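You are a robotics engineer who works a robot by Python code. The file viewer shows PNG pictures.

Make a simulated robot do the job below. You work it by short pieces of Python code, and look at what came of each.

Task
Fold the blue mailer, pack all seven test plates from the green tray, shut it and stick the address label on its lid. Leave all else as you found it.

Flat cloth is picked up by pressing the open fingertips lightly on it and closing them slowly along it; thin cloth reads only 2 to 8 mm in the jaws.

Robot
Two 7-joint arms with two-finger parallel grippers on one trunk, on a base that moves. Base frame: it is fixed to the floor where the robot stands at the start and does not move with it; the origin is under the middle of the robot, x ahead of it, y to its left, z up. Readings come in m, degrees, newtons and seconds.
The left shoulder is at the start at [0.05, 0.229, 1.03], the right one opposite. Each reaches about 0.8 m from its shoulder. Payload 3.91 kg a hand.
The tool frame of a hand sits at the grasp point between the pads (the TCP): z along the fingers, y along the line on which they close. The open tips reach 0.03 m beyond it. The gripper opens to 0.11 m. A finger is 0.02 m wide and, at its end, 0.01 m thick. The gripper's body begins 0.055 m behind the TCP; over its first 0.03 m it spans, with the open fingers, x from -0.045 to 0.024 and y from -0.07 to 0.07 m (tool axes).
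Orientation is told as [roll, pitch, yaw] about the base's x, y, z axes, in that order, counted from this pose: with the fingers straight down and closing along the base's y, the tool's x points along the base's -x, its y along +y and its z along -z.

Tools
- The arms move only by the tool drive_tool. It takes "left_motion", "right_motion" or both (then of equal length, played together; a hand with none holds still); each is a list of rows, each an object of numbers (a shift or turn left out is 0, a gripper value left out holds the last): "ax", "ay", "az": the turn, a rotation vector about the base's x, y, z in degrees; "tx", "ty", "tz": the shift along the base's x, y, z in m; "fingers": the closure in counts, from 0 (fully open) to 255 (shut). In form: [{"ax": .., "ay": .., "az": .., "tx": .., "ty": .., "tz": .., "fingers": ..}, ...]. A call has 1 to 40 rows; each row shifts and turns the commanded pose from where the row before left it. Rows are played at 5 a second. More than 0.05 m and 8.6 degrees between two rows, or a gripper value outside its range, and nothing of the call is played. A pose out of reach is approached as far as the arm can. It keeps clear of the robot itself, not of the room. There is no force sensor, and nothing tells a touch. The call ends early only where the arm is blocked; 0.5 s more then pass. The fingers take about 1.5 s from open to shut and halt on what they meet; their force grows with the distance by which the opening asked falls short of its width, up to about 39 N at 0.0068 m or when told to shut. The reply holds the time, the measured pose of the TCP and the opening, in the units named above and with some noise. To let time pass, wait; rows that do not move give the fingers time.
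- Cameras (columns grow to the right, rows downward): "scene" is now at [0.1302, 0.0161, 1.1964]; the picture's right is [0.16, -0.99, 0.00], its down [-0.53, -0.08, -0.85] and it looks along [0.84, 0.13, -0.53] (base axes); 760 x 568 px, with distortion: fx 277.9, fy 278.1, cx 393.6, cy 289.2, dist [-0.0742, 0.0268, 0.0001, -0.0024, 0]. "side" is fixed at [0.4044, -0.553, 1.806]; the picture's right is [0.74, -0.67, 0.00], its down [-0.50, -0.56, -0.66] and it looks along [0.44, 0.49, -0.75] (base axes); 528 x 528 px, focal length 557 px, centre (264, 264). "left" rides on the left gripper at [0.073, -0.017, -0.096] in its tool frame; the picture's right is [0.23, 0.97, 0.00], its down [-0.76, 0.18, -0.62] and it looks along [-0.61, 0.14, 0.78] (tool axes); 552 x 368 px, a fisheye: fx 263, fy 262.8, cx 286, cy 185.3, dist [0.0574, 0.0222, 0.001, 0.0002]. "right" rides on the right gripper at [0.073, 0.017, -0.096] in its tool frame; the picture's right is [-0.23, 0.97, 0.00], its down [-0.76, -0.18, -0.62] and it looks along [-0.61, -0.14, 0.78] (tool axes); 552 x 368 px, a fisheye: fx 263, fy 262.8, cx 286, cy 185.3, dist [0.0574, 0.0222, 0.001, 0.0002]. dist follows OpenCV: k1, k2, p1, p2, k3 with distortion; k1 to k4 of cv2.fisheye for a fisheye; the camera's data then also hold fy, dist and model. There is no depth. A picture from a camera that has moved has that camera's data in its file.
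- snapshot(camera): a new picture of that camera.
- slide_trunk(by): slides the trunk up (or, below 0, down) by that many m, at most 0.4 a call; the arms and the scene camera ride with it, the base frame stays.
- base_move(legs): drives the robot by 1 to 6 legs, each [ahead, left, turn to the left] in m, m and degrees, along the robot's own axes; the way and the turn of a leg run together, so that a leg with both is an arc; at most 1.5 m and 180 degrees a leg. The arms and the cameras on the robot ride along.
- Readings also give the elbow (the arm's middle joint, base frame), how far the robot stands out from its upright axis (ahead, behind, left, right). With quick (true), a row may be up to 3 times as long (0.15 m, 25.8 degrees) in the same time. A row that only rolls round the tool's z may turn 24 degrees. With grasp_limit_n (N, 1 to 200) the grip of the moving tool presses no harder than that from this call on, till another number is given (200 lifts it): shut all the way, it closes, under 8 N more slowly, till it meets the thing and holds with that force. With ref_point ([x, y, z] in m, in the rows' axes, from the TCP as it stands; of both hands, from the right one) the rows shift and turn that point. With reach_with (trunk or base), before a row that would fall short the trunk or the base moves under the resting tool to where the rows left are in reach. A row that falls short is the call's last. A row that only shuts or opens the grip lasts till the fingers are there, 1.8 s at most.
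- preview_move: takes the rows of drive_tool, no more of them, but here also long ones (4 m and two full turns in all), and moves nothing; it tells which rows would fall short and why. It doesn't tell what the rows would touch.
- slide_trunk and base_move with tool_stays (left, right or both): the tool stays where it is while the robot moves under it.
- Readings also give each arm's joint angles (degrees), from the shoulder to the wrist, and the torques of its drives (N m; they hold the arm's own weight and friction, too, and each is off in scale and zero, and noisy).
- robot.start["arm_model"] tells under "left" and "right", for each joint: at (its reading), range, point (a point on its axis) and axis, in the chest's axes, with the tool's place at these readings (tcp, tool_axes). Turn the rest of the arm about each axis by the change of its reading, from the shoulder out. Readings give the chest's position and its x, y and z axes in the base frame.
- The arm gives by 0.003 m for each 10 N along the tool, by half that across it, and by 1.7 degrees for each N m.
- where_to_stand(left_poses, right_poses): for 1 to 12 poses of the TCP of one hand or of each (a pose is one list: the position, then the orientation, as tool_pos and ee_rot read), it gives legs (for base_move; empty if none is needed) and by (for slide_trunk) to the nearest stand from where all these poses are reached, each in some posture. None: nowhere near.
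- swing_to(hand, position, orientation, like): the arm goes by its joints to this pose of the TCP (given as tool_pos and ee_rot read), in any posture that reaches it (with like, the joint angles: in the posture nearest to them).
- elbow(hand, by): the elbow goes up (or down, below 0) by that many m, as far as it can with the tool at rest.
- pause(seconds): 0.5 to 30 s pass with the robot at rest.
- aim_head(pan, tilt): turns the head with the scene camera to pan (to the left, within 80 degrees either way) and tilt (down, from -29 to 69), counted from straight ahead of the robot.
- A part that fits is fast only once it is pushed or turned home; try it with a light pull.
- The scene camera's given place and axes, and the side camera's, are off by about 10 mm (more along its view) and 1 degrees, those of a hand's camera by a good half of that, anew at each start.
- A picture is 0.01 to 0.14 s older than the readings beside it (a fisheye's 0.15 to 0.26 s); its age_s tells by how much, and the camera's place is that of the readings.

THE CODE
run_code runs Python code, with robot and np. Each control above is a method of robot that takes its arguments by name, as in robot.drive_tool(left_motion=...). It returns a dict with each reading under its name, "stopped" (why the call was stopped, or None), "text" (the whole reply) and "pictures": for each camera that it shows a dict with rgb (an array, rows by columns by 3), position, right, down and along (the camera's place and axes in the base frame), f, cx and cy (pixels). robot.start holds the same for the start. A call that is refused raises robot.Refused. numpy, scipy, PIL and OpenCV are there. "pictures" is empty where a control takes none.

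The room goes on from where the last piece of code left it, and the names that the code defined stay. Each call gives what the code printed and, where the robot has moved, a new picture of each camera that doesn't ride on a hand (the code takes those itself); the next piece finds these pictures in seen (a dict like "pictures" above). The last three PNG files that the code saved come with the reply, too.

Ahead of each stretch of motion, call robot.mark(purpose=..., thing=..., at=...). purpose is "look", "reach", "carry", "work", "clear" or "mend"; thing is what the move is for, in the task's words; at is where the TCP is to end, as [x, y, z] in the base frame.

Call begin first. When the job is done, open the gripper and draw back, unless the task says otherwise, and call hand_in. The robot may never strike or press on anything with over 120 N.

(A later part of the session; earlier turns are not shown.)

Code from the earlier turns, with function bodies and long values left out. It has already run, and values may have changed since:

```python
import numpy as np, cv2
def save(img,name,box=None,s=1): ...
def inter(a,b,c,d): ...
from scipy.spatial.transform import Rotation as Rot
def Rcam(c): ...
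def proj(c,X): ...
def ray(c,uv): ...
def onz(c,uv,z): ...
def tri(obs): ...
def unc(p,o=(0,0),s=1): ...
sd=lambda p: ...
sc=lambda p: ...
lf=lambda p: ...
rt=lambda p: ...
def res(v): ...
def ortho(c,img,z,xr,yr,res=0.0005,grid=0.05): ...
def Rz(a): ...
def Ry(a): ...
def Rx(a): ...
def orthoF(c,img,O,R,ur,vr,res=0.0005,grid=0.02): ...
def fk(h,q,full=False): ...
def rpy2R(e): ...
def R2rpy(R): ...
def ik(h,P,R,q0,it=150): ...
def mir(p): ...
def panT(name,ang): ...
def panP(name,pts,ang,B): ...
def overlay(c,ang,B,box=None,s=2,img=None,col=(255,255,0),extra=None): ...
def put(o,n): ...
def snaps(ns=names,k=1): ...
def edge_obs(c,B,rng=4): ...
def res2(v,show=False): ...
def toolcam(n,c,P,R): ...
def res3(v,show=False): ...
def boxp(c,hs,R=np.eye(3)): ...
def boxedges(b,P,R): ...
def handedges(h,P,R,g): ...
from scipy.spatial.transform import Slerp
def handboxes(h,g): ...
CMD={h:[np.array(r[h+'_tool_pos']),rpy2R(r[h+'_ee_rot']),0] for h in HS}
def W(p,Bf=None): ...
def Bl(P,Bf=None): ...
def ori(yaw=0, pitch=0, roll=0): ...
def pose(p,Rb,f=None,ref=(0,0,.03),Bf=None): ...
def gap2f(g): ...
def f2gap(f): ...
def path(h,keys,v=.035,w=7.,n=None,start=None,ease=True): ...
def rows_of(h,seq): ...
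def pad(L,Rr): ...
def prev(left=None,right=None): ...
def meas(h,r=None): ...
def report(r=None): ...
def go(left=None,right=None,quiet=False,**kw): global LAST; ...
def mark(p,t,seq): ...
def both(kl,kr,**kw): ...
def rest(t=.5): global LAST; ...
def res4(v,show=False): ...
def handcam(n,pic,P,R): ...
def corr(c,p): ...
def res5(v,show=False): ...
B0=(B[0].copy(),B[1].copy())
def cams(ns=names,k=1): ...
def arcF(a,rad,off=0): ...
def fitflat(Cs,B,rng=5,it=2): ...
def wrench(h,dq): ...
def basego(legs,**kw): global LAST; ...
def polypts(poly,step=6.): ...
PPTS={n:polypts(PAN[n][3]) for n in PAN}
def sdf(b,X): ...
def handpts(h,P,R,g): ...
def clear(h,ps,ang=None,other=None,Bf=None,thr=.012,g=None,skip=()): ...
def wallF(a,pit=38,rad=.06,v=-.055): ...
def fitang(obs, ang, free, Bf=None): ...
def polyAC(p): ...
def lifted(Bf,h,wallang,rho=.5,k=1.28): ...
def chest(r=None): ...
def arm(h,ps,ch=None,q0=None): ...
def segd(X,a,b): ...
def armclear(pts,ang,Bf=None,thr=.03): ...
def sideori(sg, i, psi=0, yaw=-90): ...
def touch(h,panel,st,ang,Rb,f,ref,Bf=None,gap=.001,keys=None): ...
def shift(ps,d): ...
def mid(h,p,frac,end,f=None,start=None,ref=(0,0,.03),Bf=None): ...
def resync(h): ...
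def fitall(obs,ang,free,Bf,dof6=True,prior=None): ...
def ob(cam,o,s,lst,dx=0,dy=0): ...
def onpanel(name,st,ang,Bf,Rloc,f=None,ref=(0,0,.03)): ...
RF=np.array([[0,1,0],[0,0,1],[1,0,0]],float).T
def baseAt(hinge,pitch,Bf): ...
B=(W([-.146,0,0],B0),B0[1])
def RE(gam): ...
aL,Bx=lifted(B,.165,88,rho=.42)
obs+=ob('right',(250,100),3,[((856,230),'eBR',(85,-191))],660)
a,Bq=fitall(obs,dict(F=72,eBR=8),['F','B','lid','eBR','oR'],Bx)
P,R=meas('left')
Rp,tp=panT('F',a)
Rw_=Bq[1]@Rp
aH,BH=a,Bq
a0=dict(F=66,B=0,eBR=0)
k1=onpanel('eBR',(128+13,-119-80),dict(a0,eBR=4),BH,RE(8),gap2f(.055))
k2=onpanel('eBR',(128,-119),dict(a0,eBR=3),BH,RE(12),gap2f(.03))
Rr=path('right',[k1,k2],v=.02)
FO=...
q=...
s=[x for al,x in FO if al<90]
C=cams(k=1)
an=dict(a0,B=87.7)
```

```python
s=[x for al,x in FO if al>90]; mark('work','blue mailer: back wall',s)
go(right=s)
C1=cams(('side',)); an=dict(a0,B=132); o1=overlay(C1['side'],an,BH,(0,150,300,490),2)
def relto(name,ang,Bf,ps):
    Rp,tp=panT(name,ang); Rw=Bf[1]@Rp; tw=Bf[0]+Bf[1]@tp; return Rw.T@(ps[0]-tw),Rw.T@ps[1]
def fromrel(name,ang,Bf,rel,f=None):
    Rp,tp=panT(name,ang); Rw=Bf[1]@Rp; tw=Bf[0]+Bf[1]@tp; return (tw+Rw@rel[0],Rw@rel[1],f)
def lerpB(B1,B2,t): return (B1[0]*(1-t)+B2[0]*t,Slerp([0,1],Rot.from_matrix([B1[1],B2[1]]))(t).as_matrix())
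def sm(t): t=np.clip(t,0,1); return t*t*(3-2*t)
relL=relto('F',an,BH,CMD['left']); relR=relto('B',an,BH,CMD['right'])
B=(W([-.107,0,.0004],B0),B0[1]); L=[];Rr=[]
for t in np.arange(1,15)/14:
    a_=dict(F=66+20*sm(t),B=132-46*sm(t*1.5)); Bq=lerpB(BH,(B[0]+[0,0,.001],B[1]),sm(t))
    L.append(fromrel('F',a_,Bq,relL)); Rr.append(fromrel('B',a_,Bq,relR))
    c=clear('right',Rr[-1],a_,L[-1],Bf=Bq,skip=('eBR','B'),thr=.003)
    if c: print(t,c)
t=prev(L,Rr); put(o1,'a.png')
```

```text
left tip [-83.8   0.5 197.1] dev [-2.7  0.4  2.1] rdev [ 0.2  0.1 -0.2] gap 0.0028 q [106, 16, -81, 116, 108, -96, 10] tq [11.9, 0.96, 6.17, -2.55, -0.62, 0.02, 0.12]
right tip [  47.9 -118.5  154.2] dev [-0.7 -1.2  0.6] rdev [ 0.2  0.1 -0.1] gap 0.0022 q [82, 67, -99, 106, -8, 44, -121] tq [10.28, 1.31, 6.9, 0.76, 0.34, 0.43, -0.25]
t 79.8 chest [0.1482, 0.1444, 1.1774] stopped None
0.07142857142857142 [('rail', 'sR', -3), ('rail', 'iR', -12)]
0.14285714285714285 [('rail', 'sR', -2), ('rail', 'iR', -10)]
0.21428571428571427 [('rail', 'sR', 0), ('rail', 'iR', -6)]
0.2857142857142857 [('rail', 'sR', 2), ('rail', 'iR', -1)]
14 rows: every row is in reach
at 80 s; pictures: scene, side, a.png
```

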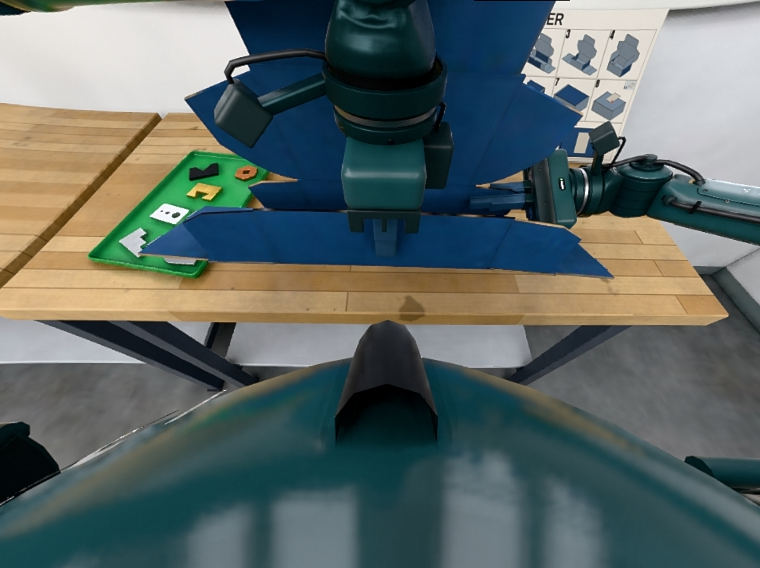

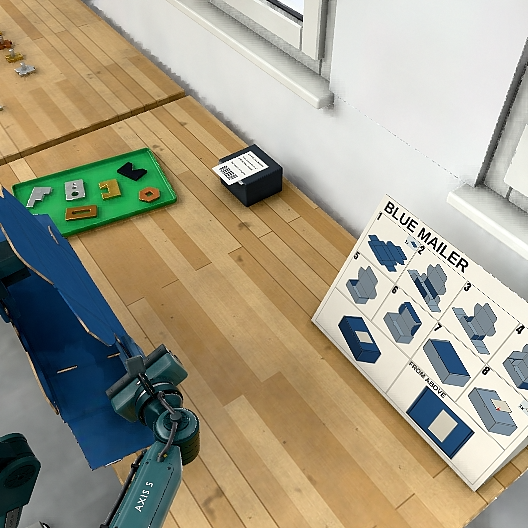

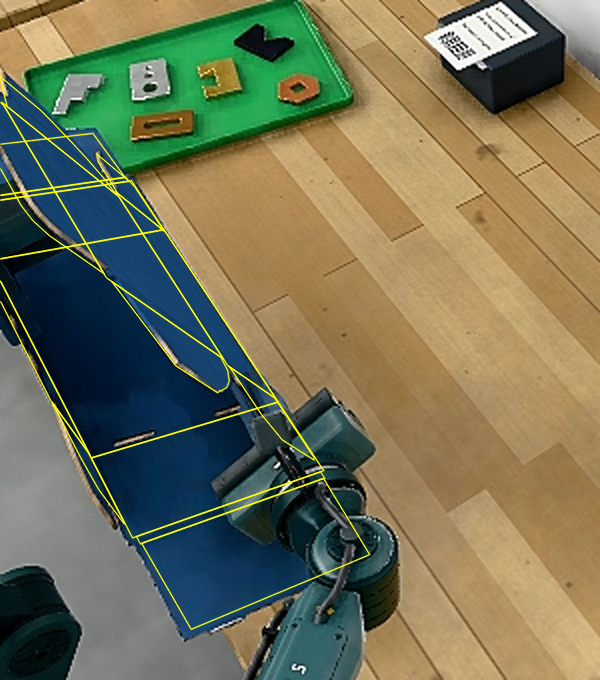

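```python
mark('carry','blue mailer',L)
go(L,Rr)
mark('clear','blue mailer: back wall',Rr)
go(right=[(CMD['right'][0],CMD['right'][1],gap2f(.04))])
C=cams(k=1); ANG=dict(F=86,B=86)
put(np.hstack([overlay(C['side'],ANG,B,(0,150,300,490),2),overlay(C['scene'],ANG,B,(180,0,620,340),2)]),'b.png')
put(np.hstack([overlay(C['right'],ANG,B,(60,0,492,240),2),overlay(C['left'],ANG,B,(60,0,492,240),2)]),'a.png')
```

```text
left tip [-80.3  -0.4  30.1] dev [-2.3  1.3  1.3] rdev [-0.3 -0.2  0.1] gap 0.0028 q [89, 17, -99, 113, 82, -82, 7] tq [12.21, -0.4, 5.95, 0.17, 0.15, -0.32, 0.04]
right tip [  83.1 -117.6   50.6] dev [-0.3  1.4  1.8] rdev [-0.2  0.1 -0.1] gap 0.0022 q [74, 46, -102, 72, -3, 60, -110] tq [13.99, 2.25, 6.67, -0.35, 0.86, 0.27, -0.1]
t 82.9 chest [0.147, 0.144, 1.1814] stopped None
left tip [-80.7  -0.4  30.1] dev [-2.6  1.2  1.3] rdev [-0.2 -0.1  0. ] gap 0.0028 q [89, 17, -99, 113, 82, -82, 7] tq [12.53, -0.02, 6.03, -0.04, -0.03, -0.18, -0.01]
right tip [  83.  -117.6   50.7] dev [-0.4  1.4  1.9] rdev [-0.1  0.  -0.1] gap 0.0402 q [74, 46, -102, 72, -3, 60, -110] tq [14.17, 1.65, 6.47, -0.46, 0.67, 0.22, -0.02]
t 83.9 chest [0.1469, 0.144, 1.1814] stopped None
at 84 s; pictures: scene, side, b.png, a.png
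```

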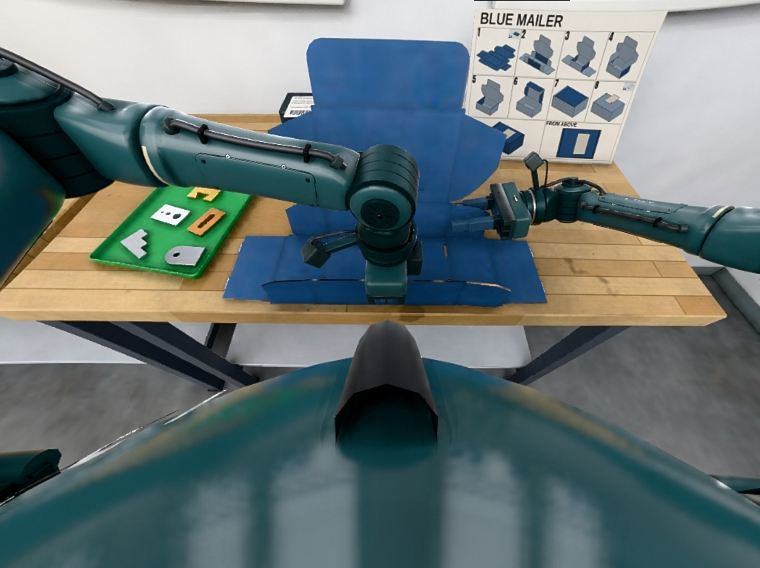

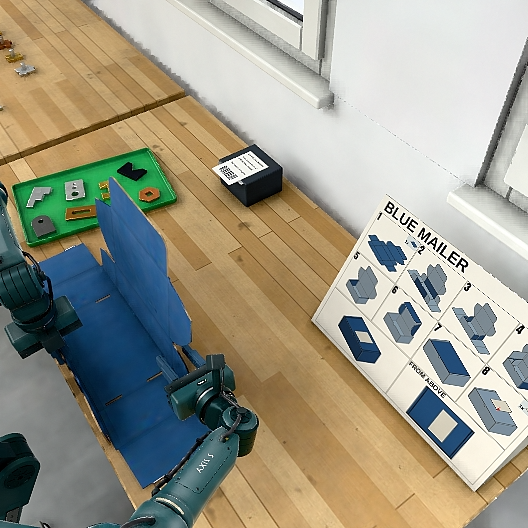

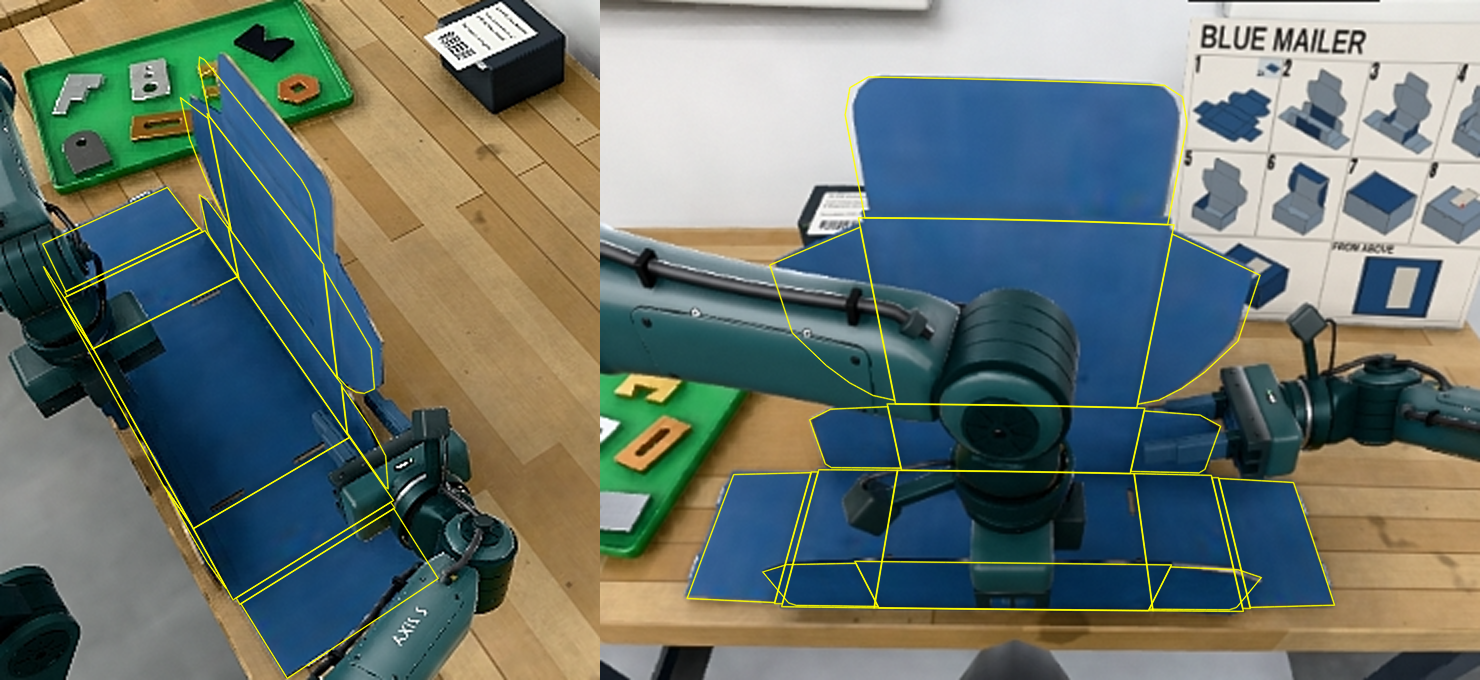

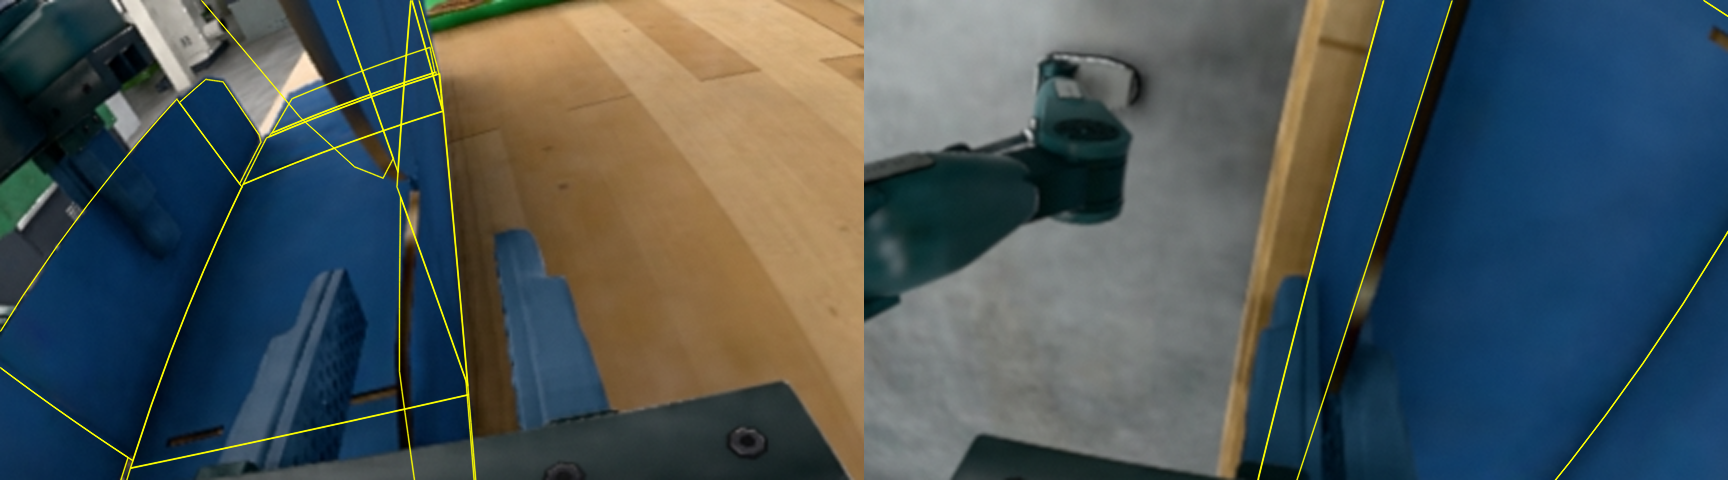

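```python
def touch(h,panel,st,ang,Rb,f,ref,Bf=None,gap=.0015,keys=('tip1','fing1','tip-1','fing-1'),o=.05):
    Bf=Bf or B; Rp,tp=panT(panel,ang); n=-Rp[:,2]; p0=Rp@np.array([*st,0])/1000+tp
    X=panP(panel,PPTS[panel],ang,Bf); bs=handboxes(h,f2gap(f))
    def d(o):
        P,R,_=pose(p0+n*o,Rb,f,ref,Bf); return min(sdf(bs[k],(X-P)@R).min() for k in keys)-gap
    while d(o)>2e-4 and o>-.03: o-=max(d(o)*.7,2e-4)
    return pose(p0+n*o,Rb,f,ref,Bf)
def fixcmd(h,d): CMD[h][0]=CMD[h][0]+B[1]@np.array(d)/1000
fixcmd('right',[-.3,1,1.2])
ANG=dict(F=86,B=84,lid=-1,eBR=7)
Ro=sideori(-1,14,0); g=.026
bet=(14,26,40,55,70,85,100,114,126,135,140)
EB=[touch('right','eBR',(122,-174),dict(ANG,eBR=b),Ro,gap2f(g),(0,g/2+.005,.03),keys=('tip1','fing1')) for b in bet]
s0=touch('right','eBR',(122,-172),dict(ANG,eBR=7),Ro,gap2f(g),(0,g/2+.005,.03),keys=('tip1','fing1'),gap=.006)
S1=path('right',[s0],v=.025)+EB
back=[touch('right','eBR',(122,-174),dict(ANG,eBR=b),Ro,gap2f(g),(0,g/2+.005,.03),keys=('tip1','fing1')) for b in (132,115,95,78)]
for b,s in zip(bet,EB): print(b,(Bl(s[0]+s[1][:,2]*.03)*1000).round(),[c for c in clear('right',s,dict(ANG,eBR=b),CMD['left']) if c[:2] not in(('tip1','eBR'),('fing1','eBR'))])
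t=prev(None,S1+back)
```

```text
14 [  59. -174.   43.] []
26 [  47. -171.   44.] []
40 [  35. -165.   45.] []
55 [  24. -155.   46.] [('tip-1', 'eBR', 11)]
70 [  15. -141.   47.] [('tip-1', 'eBR', 10)]
85 [  10. -126.   48.] [('tip-1', 'eBR', 11)]
100 [  10. -110.   48.] []
114 [ 13. -98.  47.] []
126 [ 17. -88.  47.] []
135 [ 22. -81.  46.] []
140 [ 25. -77.  46.] []
18 rows: every row is in reach
at 84 s; pictures: scene, side
```

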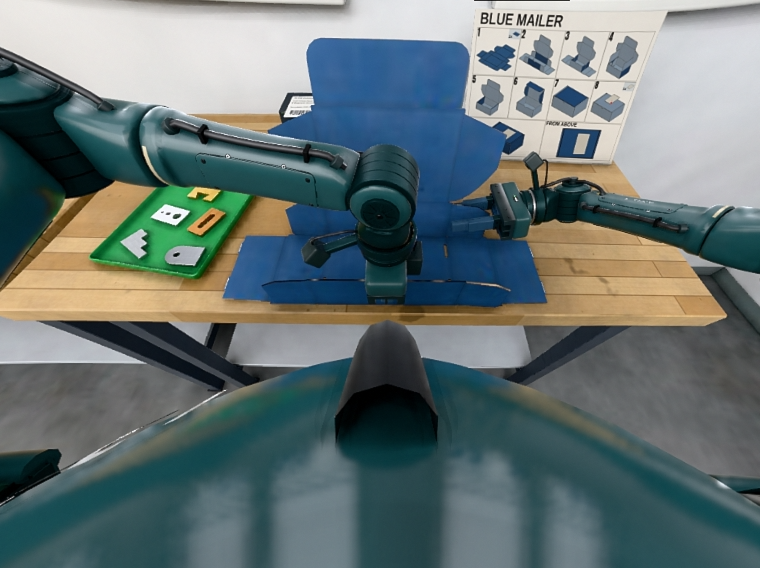

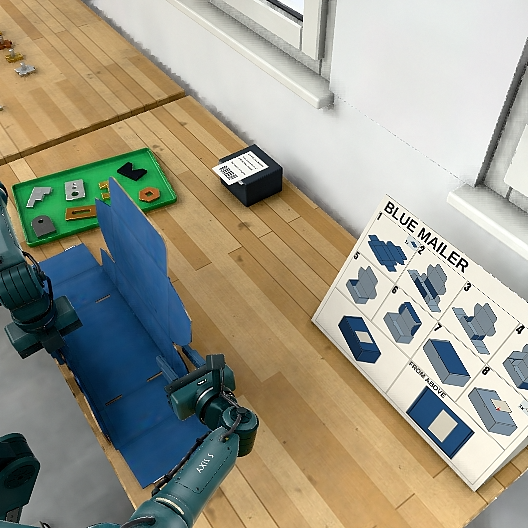

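```python
mark('work','blue mailer: back right ear',S1)
go(right=S1,quiet=True)
C1=cams(('right',)); o1=overlay(C1['right'],dict(ANG,eBR=140),B,(60,0,492,240),2)
out=[(back[0][0],back[0][1],gap2f(.02)),pose([.012,-.11,.047],Ro,gap2f(.01)),pose([.005,-.14,.047],Ro,255),pose([-.005,-.165,.047],Ro,255)]
mark('clear','blue mailer: back right ear',out)
go(right=out)
C=cams(k=1)
put(np.hstack([o1,overlay(C['right'],dict(ANG,eBR=90),B,(60,0,492,240),2)]),'a.png')
put(np.hstack([overlay(C['side'],dict(ANG,eBR=90),B,(60,300,240,460),3),overlay(C['scene'],dict(ANG,eBR=90),B,(380,170,580,330),3)]),'b.png')
```

```text
left tip [-80.5  -0.6  30.4] dev [-2.5  0.9  1.6] rdev [ 0.1 -0.2  0.1] gap 0.0028 q [90, 17, -98, 113, 83, -82, 7] tq [12.21, -0.33, 5.84, 0.24, 0.04, -0.19, -0.13]
right tip [  -6.6 -166.4   48.5] dev [-1.5 -1.4  1.5] rdev [0.  0.1 0.1] gap 0.0 q [74, 65, -106, 94, -7, 55, -116] tq [10.42, 2.5, 6.63, -0.41, 0.67, 0.21, -0.04]
t 88.4 chest [0.1492, 0.1438, 1.1756] stopped None
at 88 s; pictures: scene, side, a.png, b.png
```

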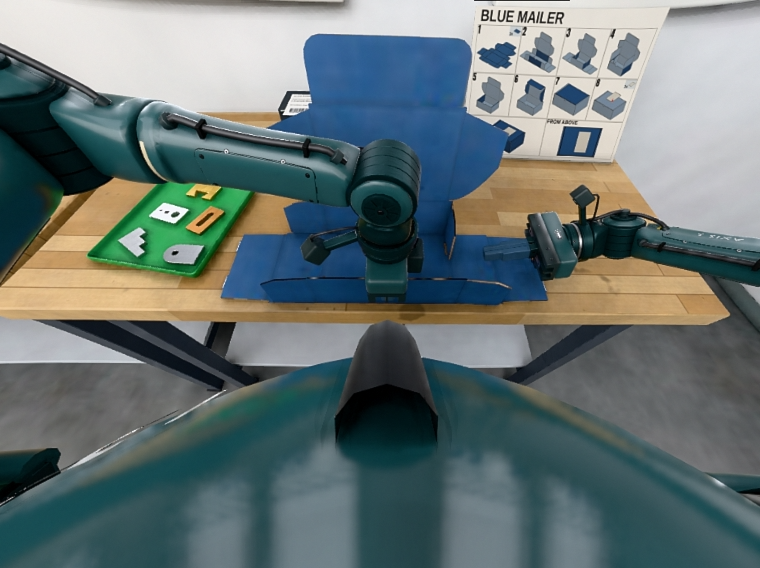

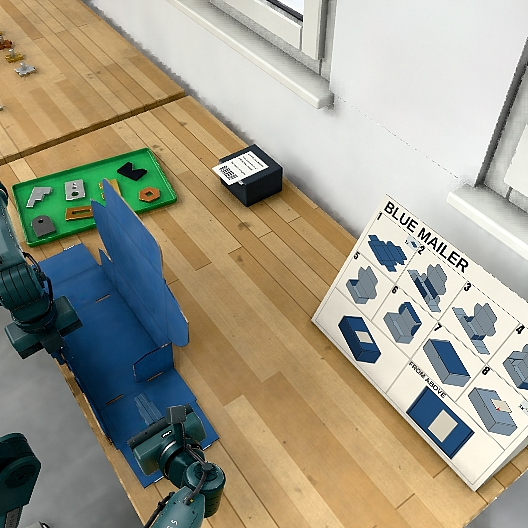

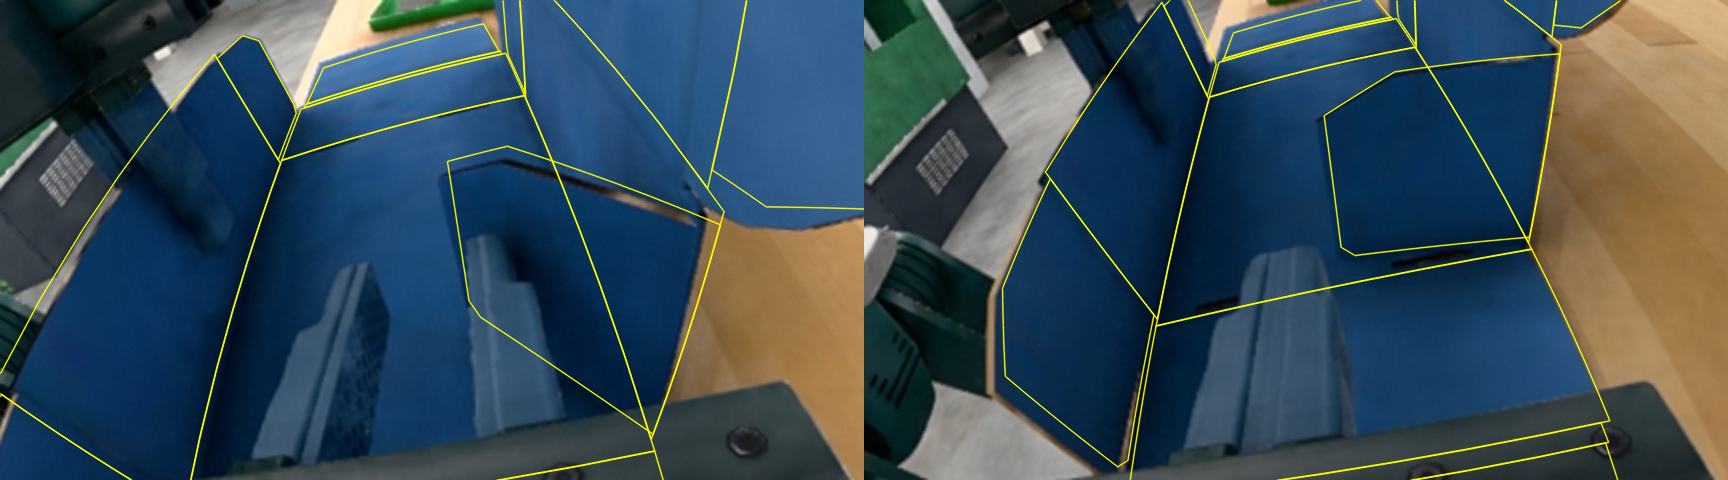

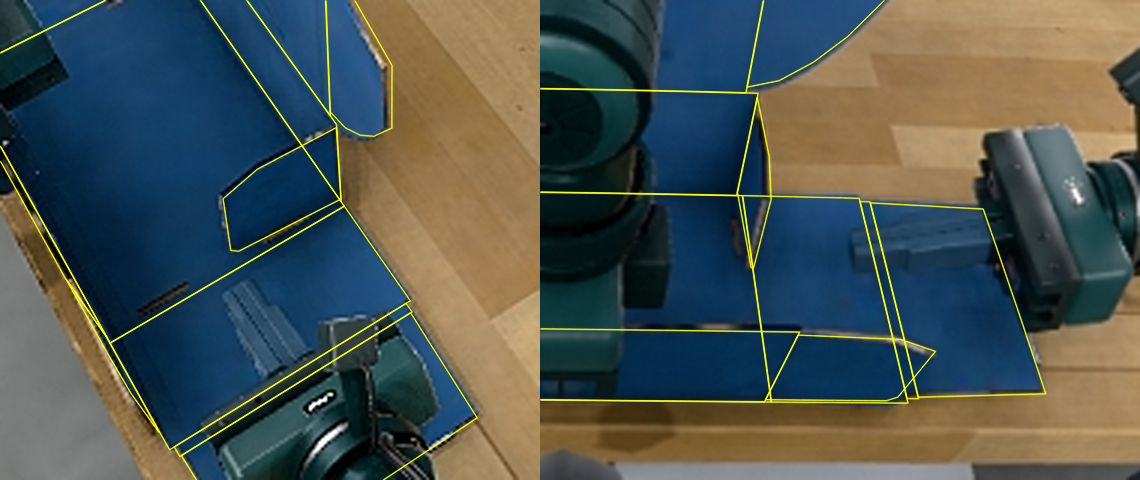

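```python
ANG=dict(F=86,B=85,lid=-1,eBR=93)
bet=(4,14,26,40,55,70,85,100,114,126,134,139)
EF=[touch('right','eFR',(-122,-174),dict(ANG,eFR=b),Ro,255,(0,0,.03)) for b in bet]
S0=path('right',[pose([-.05,-.207,.046],Ro),pose([-.095,-.207,.045],Ro),pose([-.106,-.185,.044],Ro)],v=.03,ease=False)
out=[pose([-.03,-.09,.046],Ro),pose([-.026,-.115,.047],Ro),pose([-.02,-.148,.047],Ro),pose([-.012,-.18,.047],Ro)]
for s in S0: 
    c=clear('right',s,ANG,CMD['left'],thr=.008)
    if c: print(c)
for b,s in zip(bet,EF):
    c=[c for c in clear('right',s,dict(ANG,eFR=b),CMD['left']) if not(c[1]=='eFR' and c[0][:3] in('tip','fin'))]
    if c: print(b,c)
t=prev(None,S0+EF+out)
if 'every row' in t:
    mark('work','blue mailer: front right ear',EF)
    go(right=S0+EF,quiet=True)
    mark('clear','blue mailer: front right ear',out)
    go(right=out)
    C=cams(k=1); ANG['eFR']=92
    put(np.hstack([overlay(C['side'],ANG,B,(60,300,240,460),3),overlay(C['right'],ANG,B,(60,0,492,240),2)]),'b.png')
```

```text
21 rows: every row is in reach
left tip [-80.7  -0.5  30.2] dev [-2.6  1.   1.4] rdev [-0.  -0.1  0.1] gap 0.0028 q [90, 17, -98, 113, 83, -82, 7] tq [12.37, -0.3, 5.88, 0.0, 0.02, -0.22, -0.08]
right tip [ -11.1 -181.    46.3] dev [ 0.9 -1.  -0.8] rdev [ 0.1  0.1 -0.1] gap 0.0 q [72, 67, -104, 93, -8, 57, -116] tq [10.77, 2.01, 6.39, 0.14, 0.6, 0.25, -0.01]
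t 93.5 chest [0.148, 0.1454, 1.18] stopped None
at 93 s; pictures: scene, side, b.png
```

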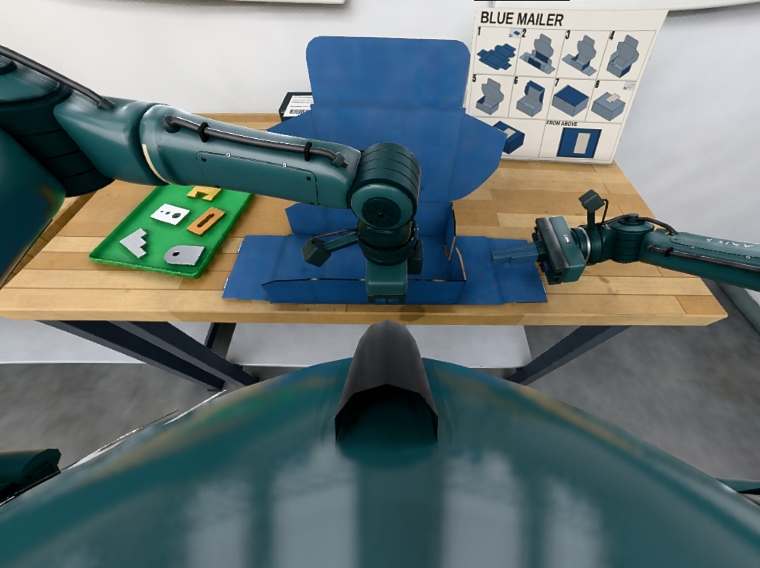

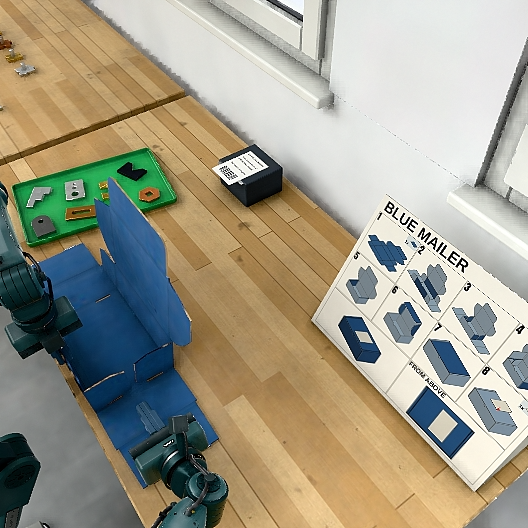

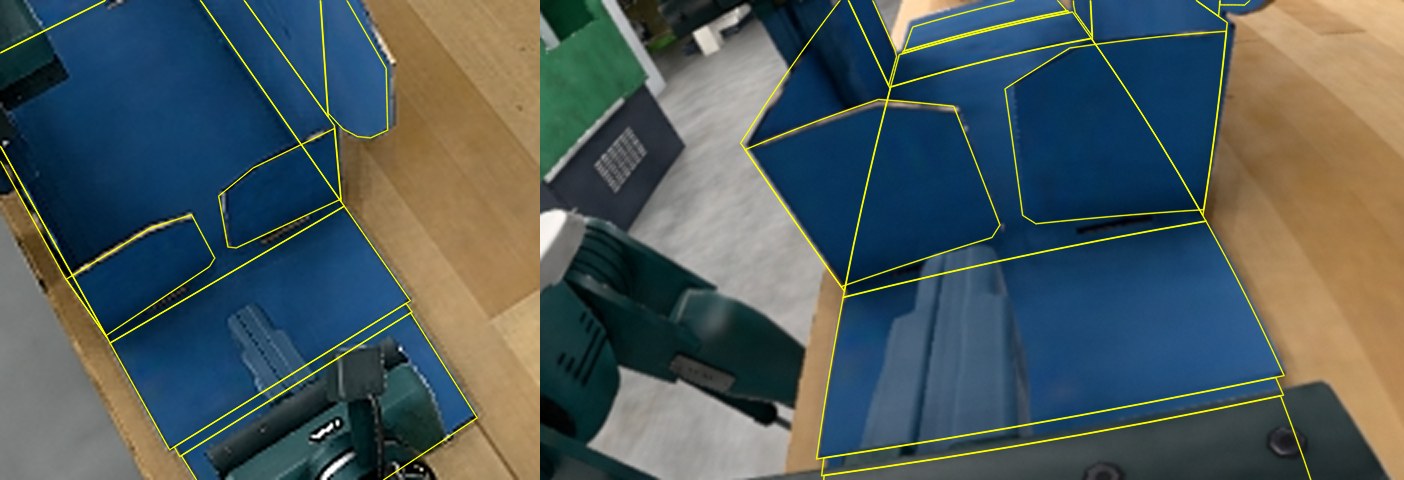

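```python
fixcmd('left',[-2.5,.9,1.4])
ANG=dict(F=86,B=83.5,lid=-1,eBR=93,eFR=93)
P,R,_=CMD['left']; dv=B[1]@np.array([0,.052,0])
L=[(P,R,gap2f(.016)),(P,R,gap2f(.022))]; L+=path('left',[(P+dv,R,gap2f(.022))],start=L[-1],v=.015)
Ro=sideori(-1,25,0)
Rr=path('right',[mid('right',[-.005,-.285,.035],.7,pose([0,0,0],Ro)),pose([0,-.312,.0125],Ro)],v=.03)
for s in Rr: print(clear('right',s,ANG,thr=.004),end='')
t=prev(L,Rr)
if 'every row' in t:
    mark('reach','blue mailer: right side wall',Rr)
    go(L,Rr)
    C=cams(k=1)
    put(np.hstack([overlay(C['side'],ANG,B,(0,260,240,500),2),overlay(C['right'],ANG,B,(130,0,430,240),2),overlay(C['left'],ANG,B,(160,0,460,240),2)]),'b.png')
```

```text
[][][][][][]7 rows: every row is in reach
left tip [-81.   52.4  30.2] dev [-0.5  1.  -0. ] rdev [-0.1 -0.1  0.1] gap 0.0221 q [90, 27, -100, 120, 82, -81, 4] tq [12.48, -0.33, 5.72, 0.14, 0.01, -0.15, -0.01]
right tip [   1.  -311.5   12. ] dev [ 0.9  0.4 -0.6] rdev [ 0.1  0.  -0.1] gap 0.0 q [76, 69, -108, 75, -15, 73, -118] tq [10.8, 2.81, 5.48, -1.14, 0.66, 0.23, 0.03]
t 95.3 chest [0.148, 0.1454, 1.1804] stopped None
at 95 s; pictures: scene, side, b.png
```

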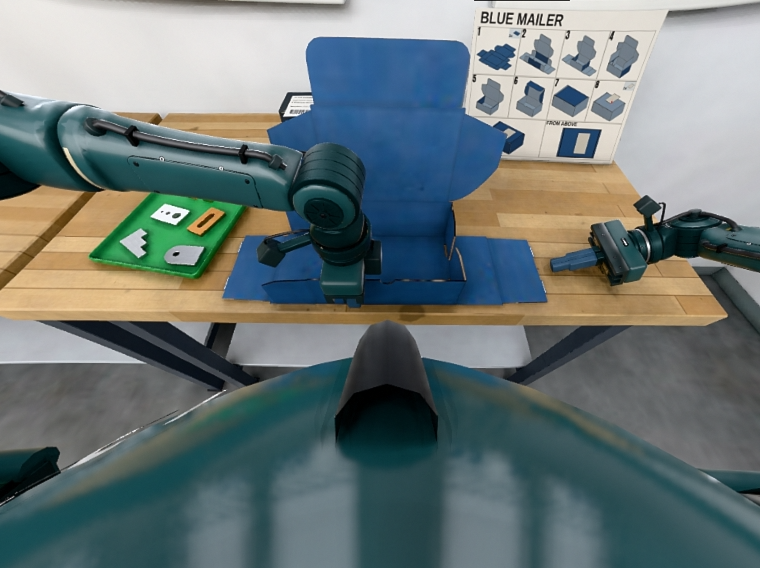

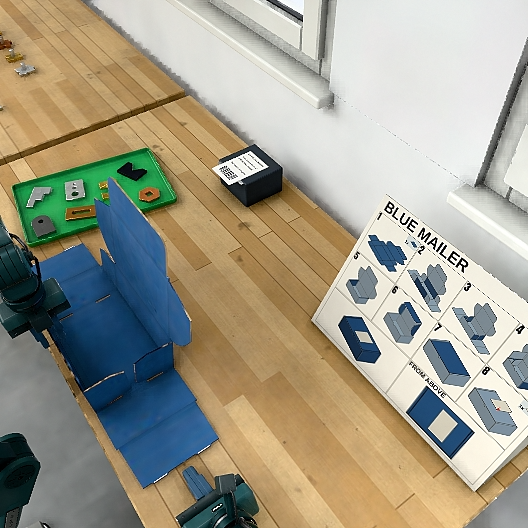

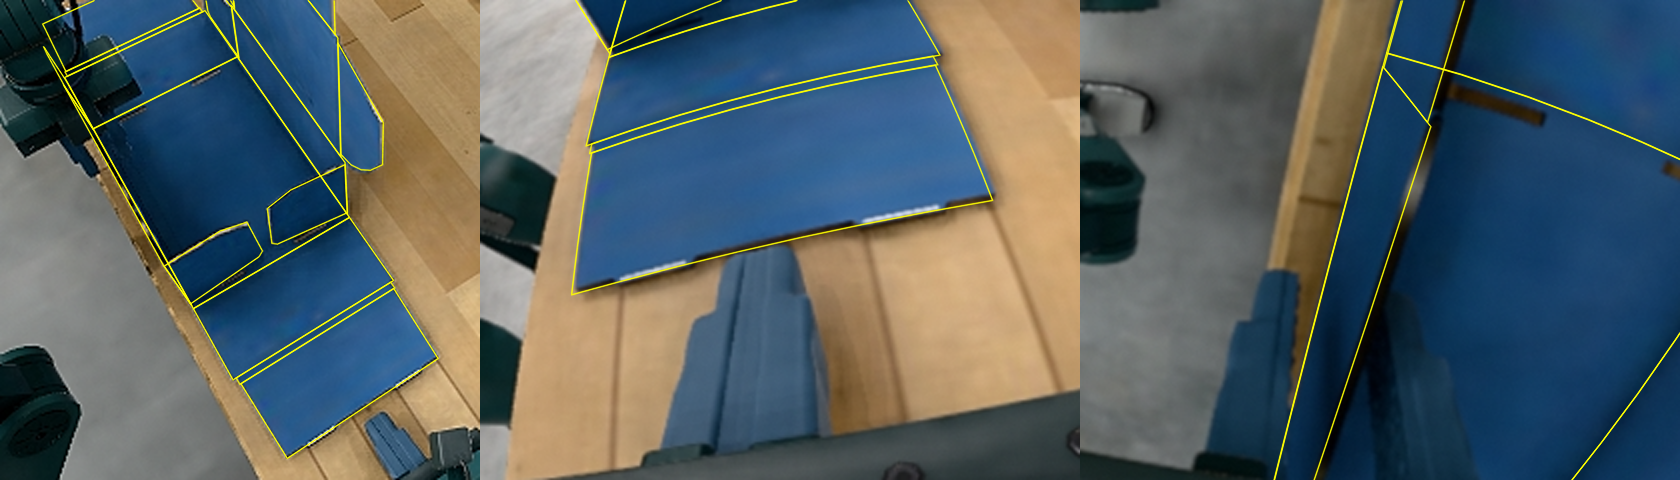

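```python
def sideang(s,to,phi,base): return dict(base,**{'o'+s:to,'s'+s:phi/2,'i'+s:phi/2})
def slerpR(Ra,Rb,t): return Slerp([0,1],Rot.from_matrix([Ra,Rb]))(float(np.clip(t,0,1))).as_matrix()
def sideplan(h,base,u0=0.):
    s='R' if h=='right' else 'L'; sg=-1 if s=='R' else 1; k=-sg   # k: tool-y sign of the inner finger at yaw 0
    Ra=sideori(sg,25,0); Rb=ori(0,0,-sg*18); out=[]
    st1=[(12,6),(18,10),(25,12),(33,14),(41,16),(49,18),(57,20),(65,22),(73,24),(81,26),(88,29),(90,36),(90,45),(90,54),(90,63)]
    for j,(to,phi) in enumerate(st1):
        an=sideang(s,to,phi,base); Rq=slerpR(Ra,Rb,j/(len(st1)-1)); g=max(0,j-11)*.012
        p=touch(h,'i'+s,(u0*1000,sg*266),an,Rq,gap2f(g),(0,k*(g/2+.005)*(g>0),.03),keys=('tip%d'%k,'fing%d'%k) if g>0 else ('tip1','fing1','tip-1','fing-1'))
        out.append((an,p))
    for phi,lam,gm in ((72,18,.048),(81,18,.060),(90,17,.07),(100,15,.07),(110,13,.07),(120,10,.07),(130,7,.07),(140,4,.07),(150,2,.07),(160,0,.07),(170,0,.07),(178,0,.07)):
        an=sideang(s,90,phi,base); Rq=ori(0,0,-sg*lam)
        e=Bl(panP('i'+s,[(u0*1000,sg*264,-1.5)],an,B)[0])
        g=min(gm,(.1228-sg*e[1])/np.cos(np.radians(lam)))
        out.append((an,pose(e,Rq,gap2f(g),(0,k*g/2,.03))))
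    return out
ANG['F']=87
SP=sideplan('right',ANG); q=None
for an,s in SP:
    q,e,pts=arm('right',s,None,q)
    print(round(an['oR']),round(an['sR']*2),(Bl(s[0]+s[1][:,2]*.03)*1000).round(),round(f2gap(s[2])*1000),[c for c in clear('right',s,an,CMD['left'],thr=.006)],armclear(pts,an,thr=.015),q[4:].round())
ins=pose([0,-.266,.0125],Ro)
t=prev(None,path('right',[ins],v=.02)+[s for an,s in SP])
```

```text
12 6 [  -0. -266.   23.] 0 [('tip1', 'iR', 2), ('tip-1', 'iR', 2)] [] [ -17.   65. -113.]
18 10 [  -0. -261.   44.] 0 [('tip1', 'iR', 2), ('tip-1', 'iR', 2)] [] [ -22.   67. -112.]
25 12 [  -0. -254.   62.] 0 [('tip1', 'iR', 2), ('tip-1', 'iR', 3)] [] [ -27.   68. -112.]
33 14 [   0. -243.   81.] 0 [('tip1', 'iR', 2), ('tip-1', 'iR', 5)] [] [ -31.   69. -111.]
41 16 [  -0. -229.   99.] 0 [('tip1', 'iR', 2), ('tip-1', 'iR', 6)] [] [ -35.   70. -110.]
49 18 [  -0. -212.  115.] 0 [('tip1', 'iR', 2)] [] [ -38.   70. -110.]
57 20 [  -0. -192.  127.] 0 [('tip1', 'iR', 2)] [] [ -42.   70. -109.]
65 22 [   0. -172.  137.] 0 [('tip1', 'iR', 2)] [] [ -45.   70. -109.]
73 24 [   0. -148.  142.] 0 [('tip1', 'iR', 2)] [] [ -48.   69. -109.]
81 26 [  -0. -124.  144.] 0 [('tip1', 'iR', 2)] [] [ -52.   68. -108.]
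88 29 [   0. -103.  142.] 0 [('tip1', 'iR', 2)] [] [ -55.   67. -109.]
90 36 [ -0. -90. 137.] 0 [('tip1', 'iR', 2), ('tip-1', 'iR', 6)] [] [ -59.   66. -110.]
90 45 [ -2. -90. 126.] 12 [('tip1', 'iR', 2)] [] [ -63.   66. -112.]
90 54 [ -2. -89. 117.] 24 [('tip1', 'iR', 2)] [] [ -68.   65. -114.]
90 63 [ -0. -89. 107.] 36 [('tip1', 'iR', 2)] [] [ -72.   65. -117.]
90 72 [  0. -88.  98.] 48 [('tip-1', 'sR', 2), ('tip1', 'iR', 2), ('tip-1', 'iR', 1)] [] [ -73.   63. -116.]
90 81 [ -0. -91.  87.] 60 [('tip-1', 'oR', -1), ('tip-1', 'sR', -1), ('tip1', 'iR', 2), ('tip-1', 'iR', 5)] [] [ -75.   62. -117.]
90 90 [  0. -92.  78.] 65 [('tip-1', 'oR', 3), ('tip-1', 'sR', 5), ('tip1', 'iR', 2)] [] [ -76.   62. -116.]
90 100 [  0. -92.  69.] 64 [('tip-1', 'oR', 2), ('tip1', 'iR', 3)] [] [ -77.   63. -115.]
90 110 [ -0. -93.  61.] 61 [('tip-1', 'oR', 2), ('tip1', 'iR', 3)] [] [ -78.   63. -114.]
90 120 [ -0. -95.  53.] 57 [('tip-1', 'oR', 2), ('tip1', 'iR', 3)] [] [ -80.   64. -112.]
90 130 [ -0. -97.  47.] 52 [('tip-1', 'oR', 2), ('fing-1', 'oR', 6), ('tip1', 'iR', 3)] [] [ -81.   66. -111.]
90 140 [  -0. -100.   41.] 45 [('tip-1', 'oR', 2), ('fing-1', 'oR', 4), ('fing-1', 'sR', 5), ('tip1', 'iR', 3)] [] [ -82.   67. -109.]
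90 150 [  -0. -104.   35.] 37 [('tip-1', 'oR', 2), ('fing-1', 'oR', 3), ('fing-1', 'sR', 3), ('tip1', 'iR', 2)] [] [ -82.   68. -109.]
90 160 [   0. -108.   31.] 29 [('tip-1', 'oR', 2), ('fing-1', 'oR', 2), ('fing-1', 'sR', 2), ('tip1', 'iR', 2)] [] [ -83.   69. -108.]
90 170 [   0. -113.   28.] 20 [('tip-1', 'oR', 2), ('fing-1', 'oR', 2), ('fing-1', 'sR', 2), ('tip1', 'iR', 2)] [] [ -83.   69. -108.]
90 178 [   0. -117.   26.] 12 [('tip1', 'eFR', 2), ('fing1', 'eFR', 2), ('tip1', 'eBR', 2), ('fing1', 'eBR', 2), ('tip-1', 'oR', 2), ('fing-1', 'oR', 2), ('fing1', 'sR', 3), ('fing-1', 'sR', 2), ('tip1', 'iR', 2), ('fing1', 'iR', 3)] [] [ -84.   69. -109.]
30 rows: every row is in reach
at 95 s; pictures: scene, side
```

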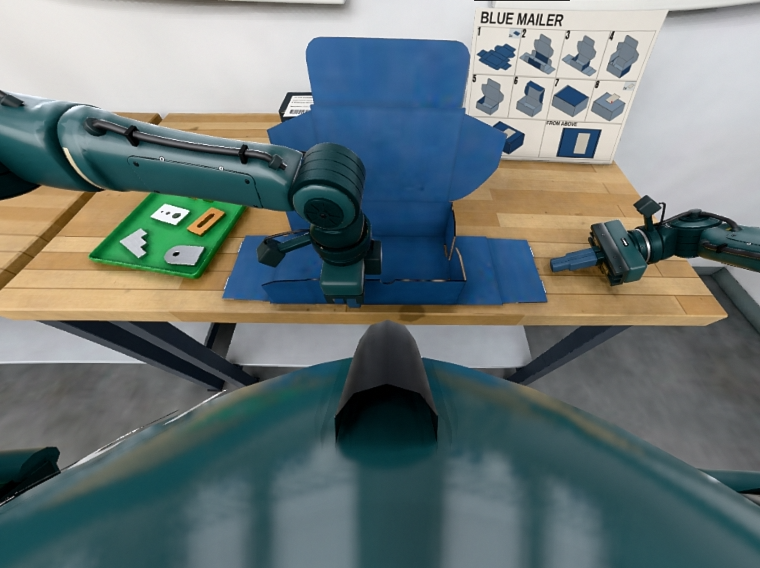

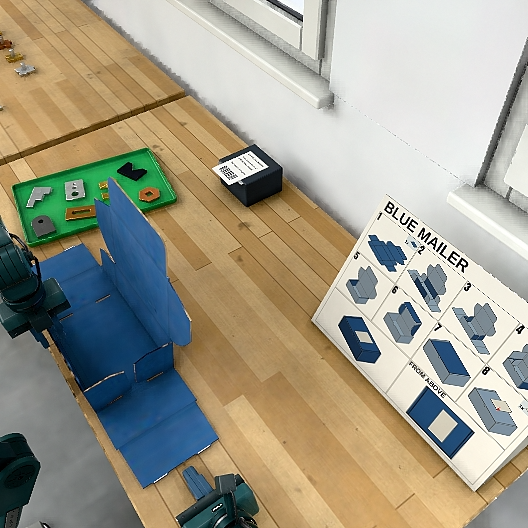

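```python
def sideplan(h,base,u0=0.):
    s='R' if h=='right' else 'L'; sg=-1 if s=='R' else 1; k=-sg
    Ra=sideori(sg,25,0); Rb=ori(0,0,-sg*18); out=[]
    st1=[(12,6),(18,10),(25,12),(33,14),(41,16),(49,18),(57,20),(65,22),(73,24),(81,26),(88,29),(90,36),(90,45),(90,54),(90,63)]
    for j,(to,phi) in enumerate(st1):
        an=sideang(s,to,phi,base); Rq=slerpR(Ra,Rb,j/(len(st1)-1)); g=max(0,j-8)*.0125
        p=touch(h,'i'+s,(u0*1000,sg*266),an,Rq,gap2f(g),(0,k*(g/2+.005*min(1,g/.02)),.03),keys=('tip%d'%k,'fing%d'%k) if g>0 else ('tip1','fing1','tip-1','fing-1'))
        out.append((an,p))
    for phi,lam,mg in ((72,18,.012),(81,18,.008),(90,17,.005),(100,15,.002),(110,13,.001),(120,10,.001),(130,7,.001),(140,4,.001),(150,2,.001),(160,0,.001),(170,0,0),(178,0,0)):
        an=sideang(s,90,phi,base); Rq=ori(0,0,-sg*lam)
        e=Bl(panP('i'+s,[(u0*1000,sg*264,-1.5)],an,B)[0])
        g=(.1228+mg-sg*e[1])/np.cos(np.radians(lam))
        out.append((an,pose(e,Rq,gap2f(g),(0,k*g/2,.03))))
    return out
SP=sideplan('right',ANG); bad=0
for an,s in SP[:22]:
    c=[c for c in clear('right',s,an,CMD['left'],thr=.008) if c[:2]!=('tip1','iR')]
    print(round(an['sR']*2),round(f2gap(s[2])*1000),c,end=' | ')
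def rollabout(ps,v0,deg):
    c=W([0,v0,-.0015]); Rr_=B[1]@Rx(deg)@B[1].T; return (c+Rr_@(ps[0]-c),Rr_@ps[1],ps[2])
hl=(CMD['left'][0]+B[1]@np.array([.0005,0,0]),CMD['left'][1],255)
Lroll=[rollabout(hl,.121,-d) for d in (1,3,5.2,6.3)]
Rin=path('right',[pose([0,-.266,.0125],Ro)],n=3)
L=Lroll+[Lroll[-1]]*3+[rollabout(hl,.121,-d) for d in (4.5,2,0)]
Rr=[tuple(CMD['right'])]*4+Rin+[s for an,s in SP[:18]]
t=prev(L,Rr)
```

```text
6 0 [('fing1', 'iR', 6), ('tip-1', 'iR', 2), ('fing-1', 'iR', 6)] | 10 0 [('fing1', 'iR', 7), ('tip-1', 'iR', 2)] | 12 0 [('tip-1', 'iR', 3)] | 14 0 [('tip-1', 'iR', 5)] | 16 0 [('tip-1', 'iR', 6)] | 18 0 [('tip-1', 'iR', 6)] | 20 0 [('tip-1', 'iR', 6)] | 22 0 [('tip-1', 'iR', 7)] | 24 0 [('tip-1', 'iR', 7)] | 26 12 [] | 29 25 [] | 36 38 [] | 45 50 [] | 54 62 [] | 63 75 [] | 72 73 [] | 81 72 [] | 90 70 [('tip-1', 'oR', 7)] | 100 66 [('tip-1', 'oR', 4)] | 110 62 [('tip-1', 'oR', 3)] | 120 58 [('tip-1', 'oR', 3)] | 130 53 [('tip-1', 'oR', 3), ('fing-1', 'oR', 7), ('fing-1', 'sR', 7)] | 25 rows: every row is in reach
at 95 s; pictures: scene, side
```

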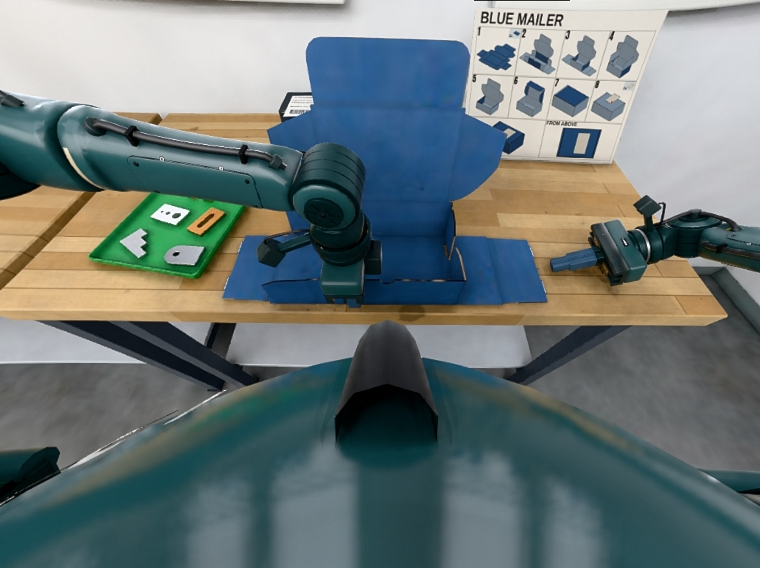

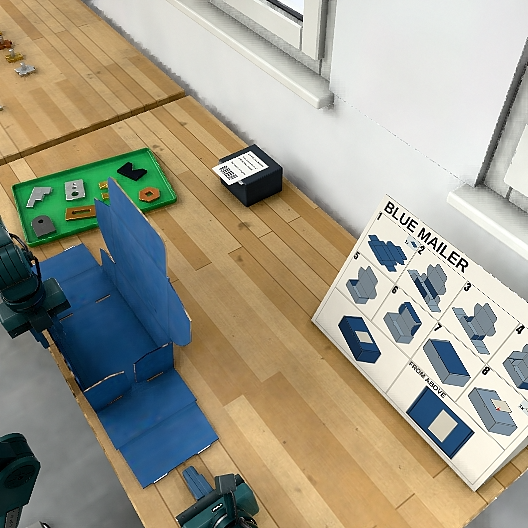

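```python
mark('work','blue mailer: right side wall',Lroll)
go([(CMD['left'][0],CMD['left'][1],255)],grasp_limit_n=35,quiet=True)
go(Lroll)
Br=rollabout((B[0],B[1],None),.121,-6.3)[:2]
C=cams(('scene','right'))
put(np.hstack([overlay(C['scene'],dict(ANG,oL=6),Br,(400,150,700,350),2),overlay(C['right'],dict(ANG,oL=6),Br,(130,0,430,200),2)]),'b.png')
```

```text
left tip [-80.1  53.9  38.9] dev [-0.2 -2.2  1.3] rdev [ 1.6 -0.4 -0. ] gap 0.0027 q [90, 32, -98, 123, 82, -78, 2] tq [10.43, 0.97, 4.97, 0.27, 0.07, 0.37, -0.11]
right tip [   0.8 -311.9   12. ] dev [ 0.8  0.1 -0.6] rdev [ 0.1  0.  -0.2] gap 0.0 q [76, 69, -108, 75, -15, 73, -118] tq [9.87, 2.1, 5.78, -0.94, 0.71, 0.27, 0.01]
t 97.4 chest [0.1477, 0.145, 1.1804] stopped None
at 97 s; pictures: scene, side, b.png
```

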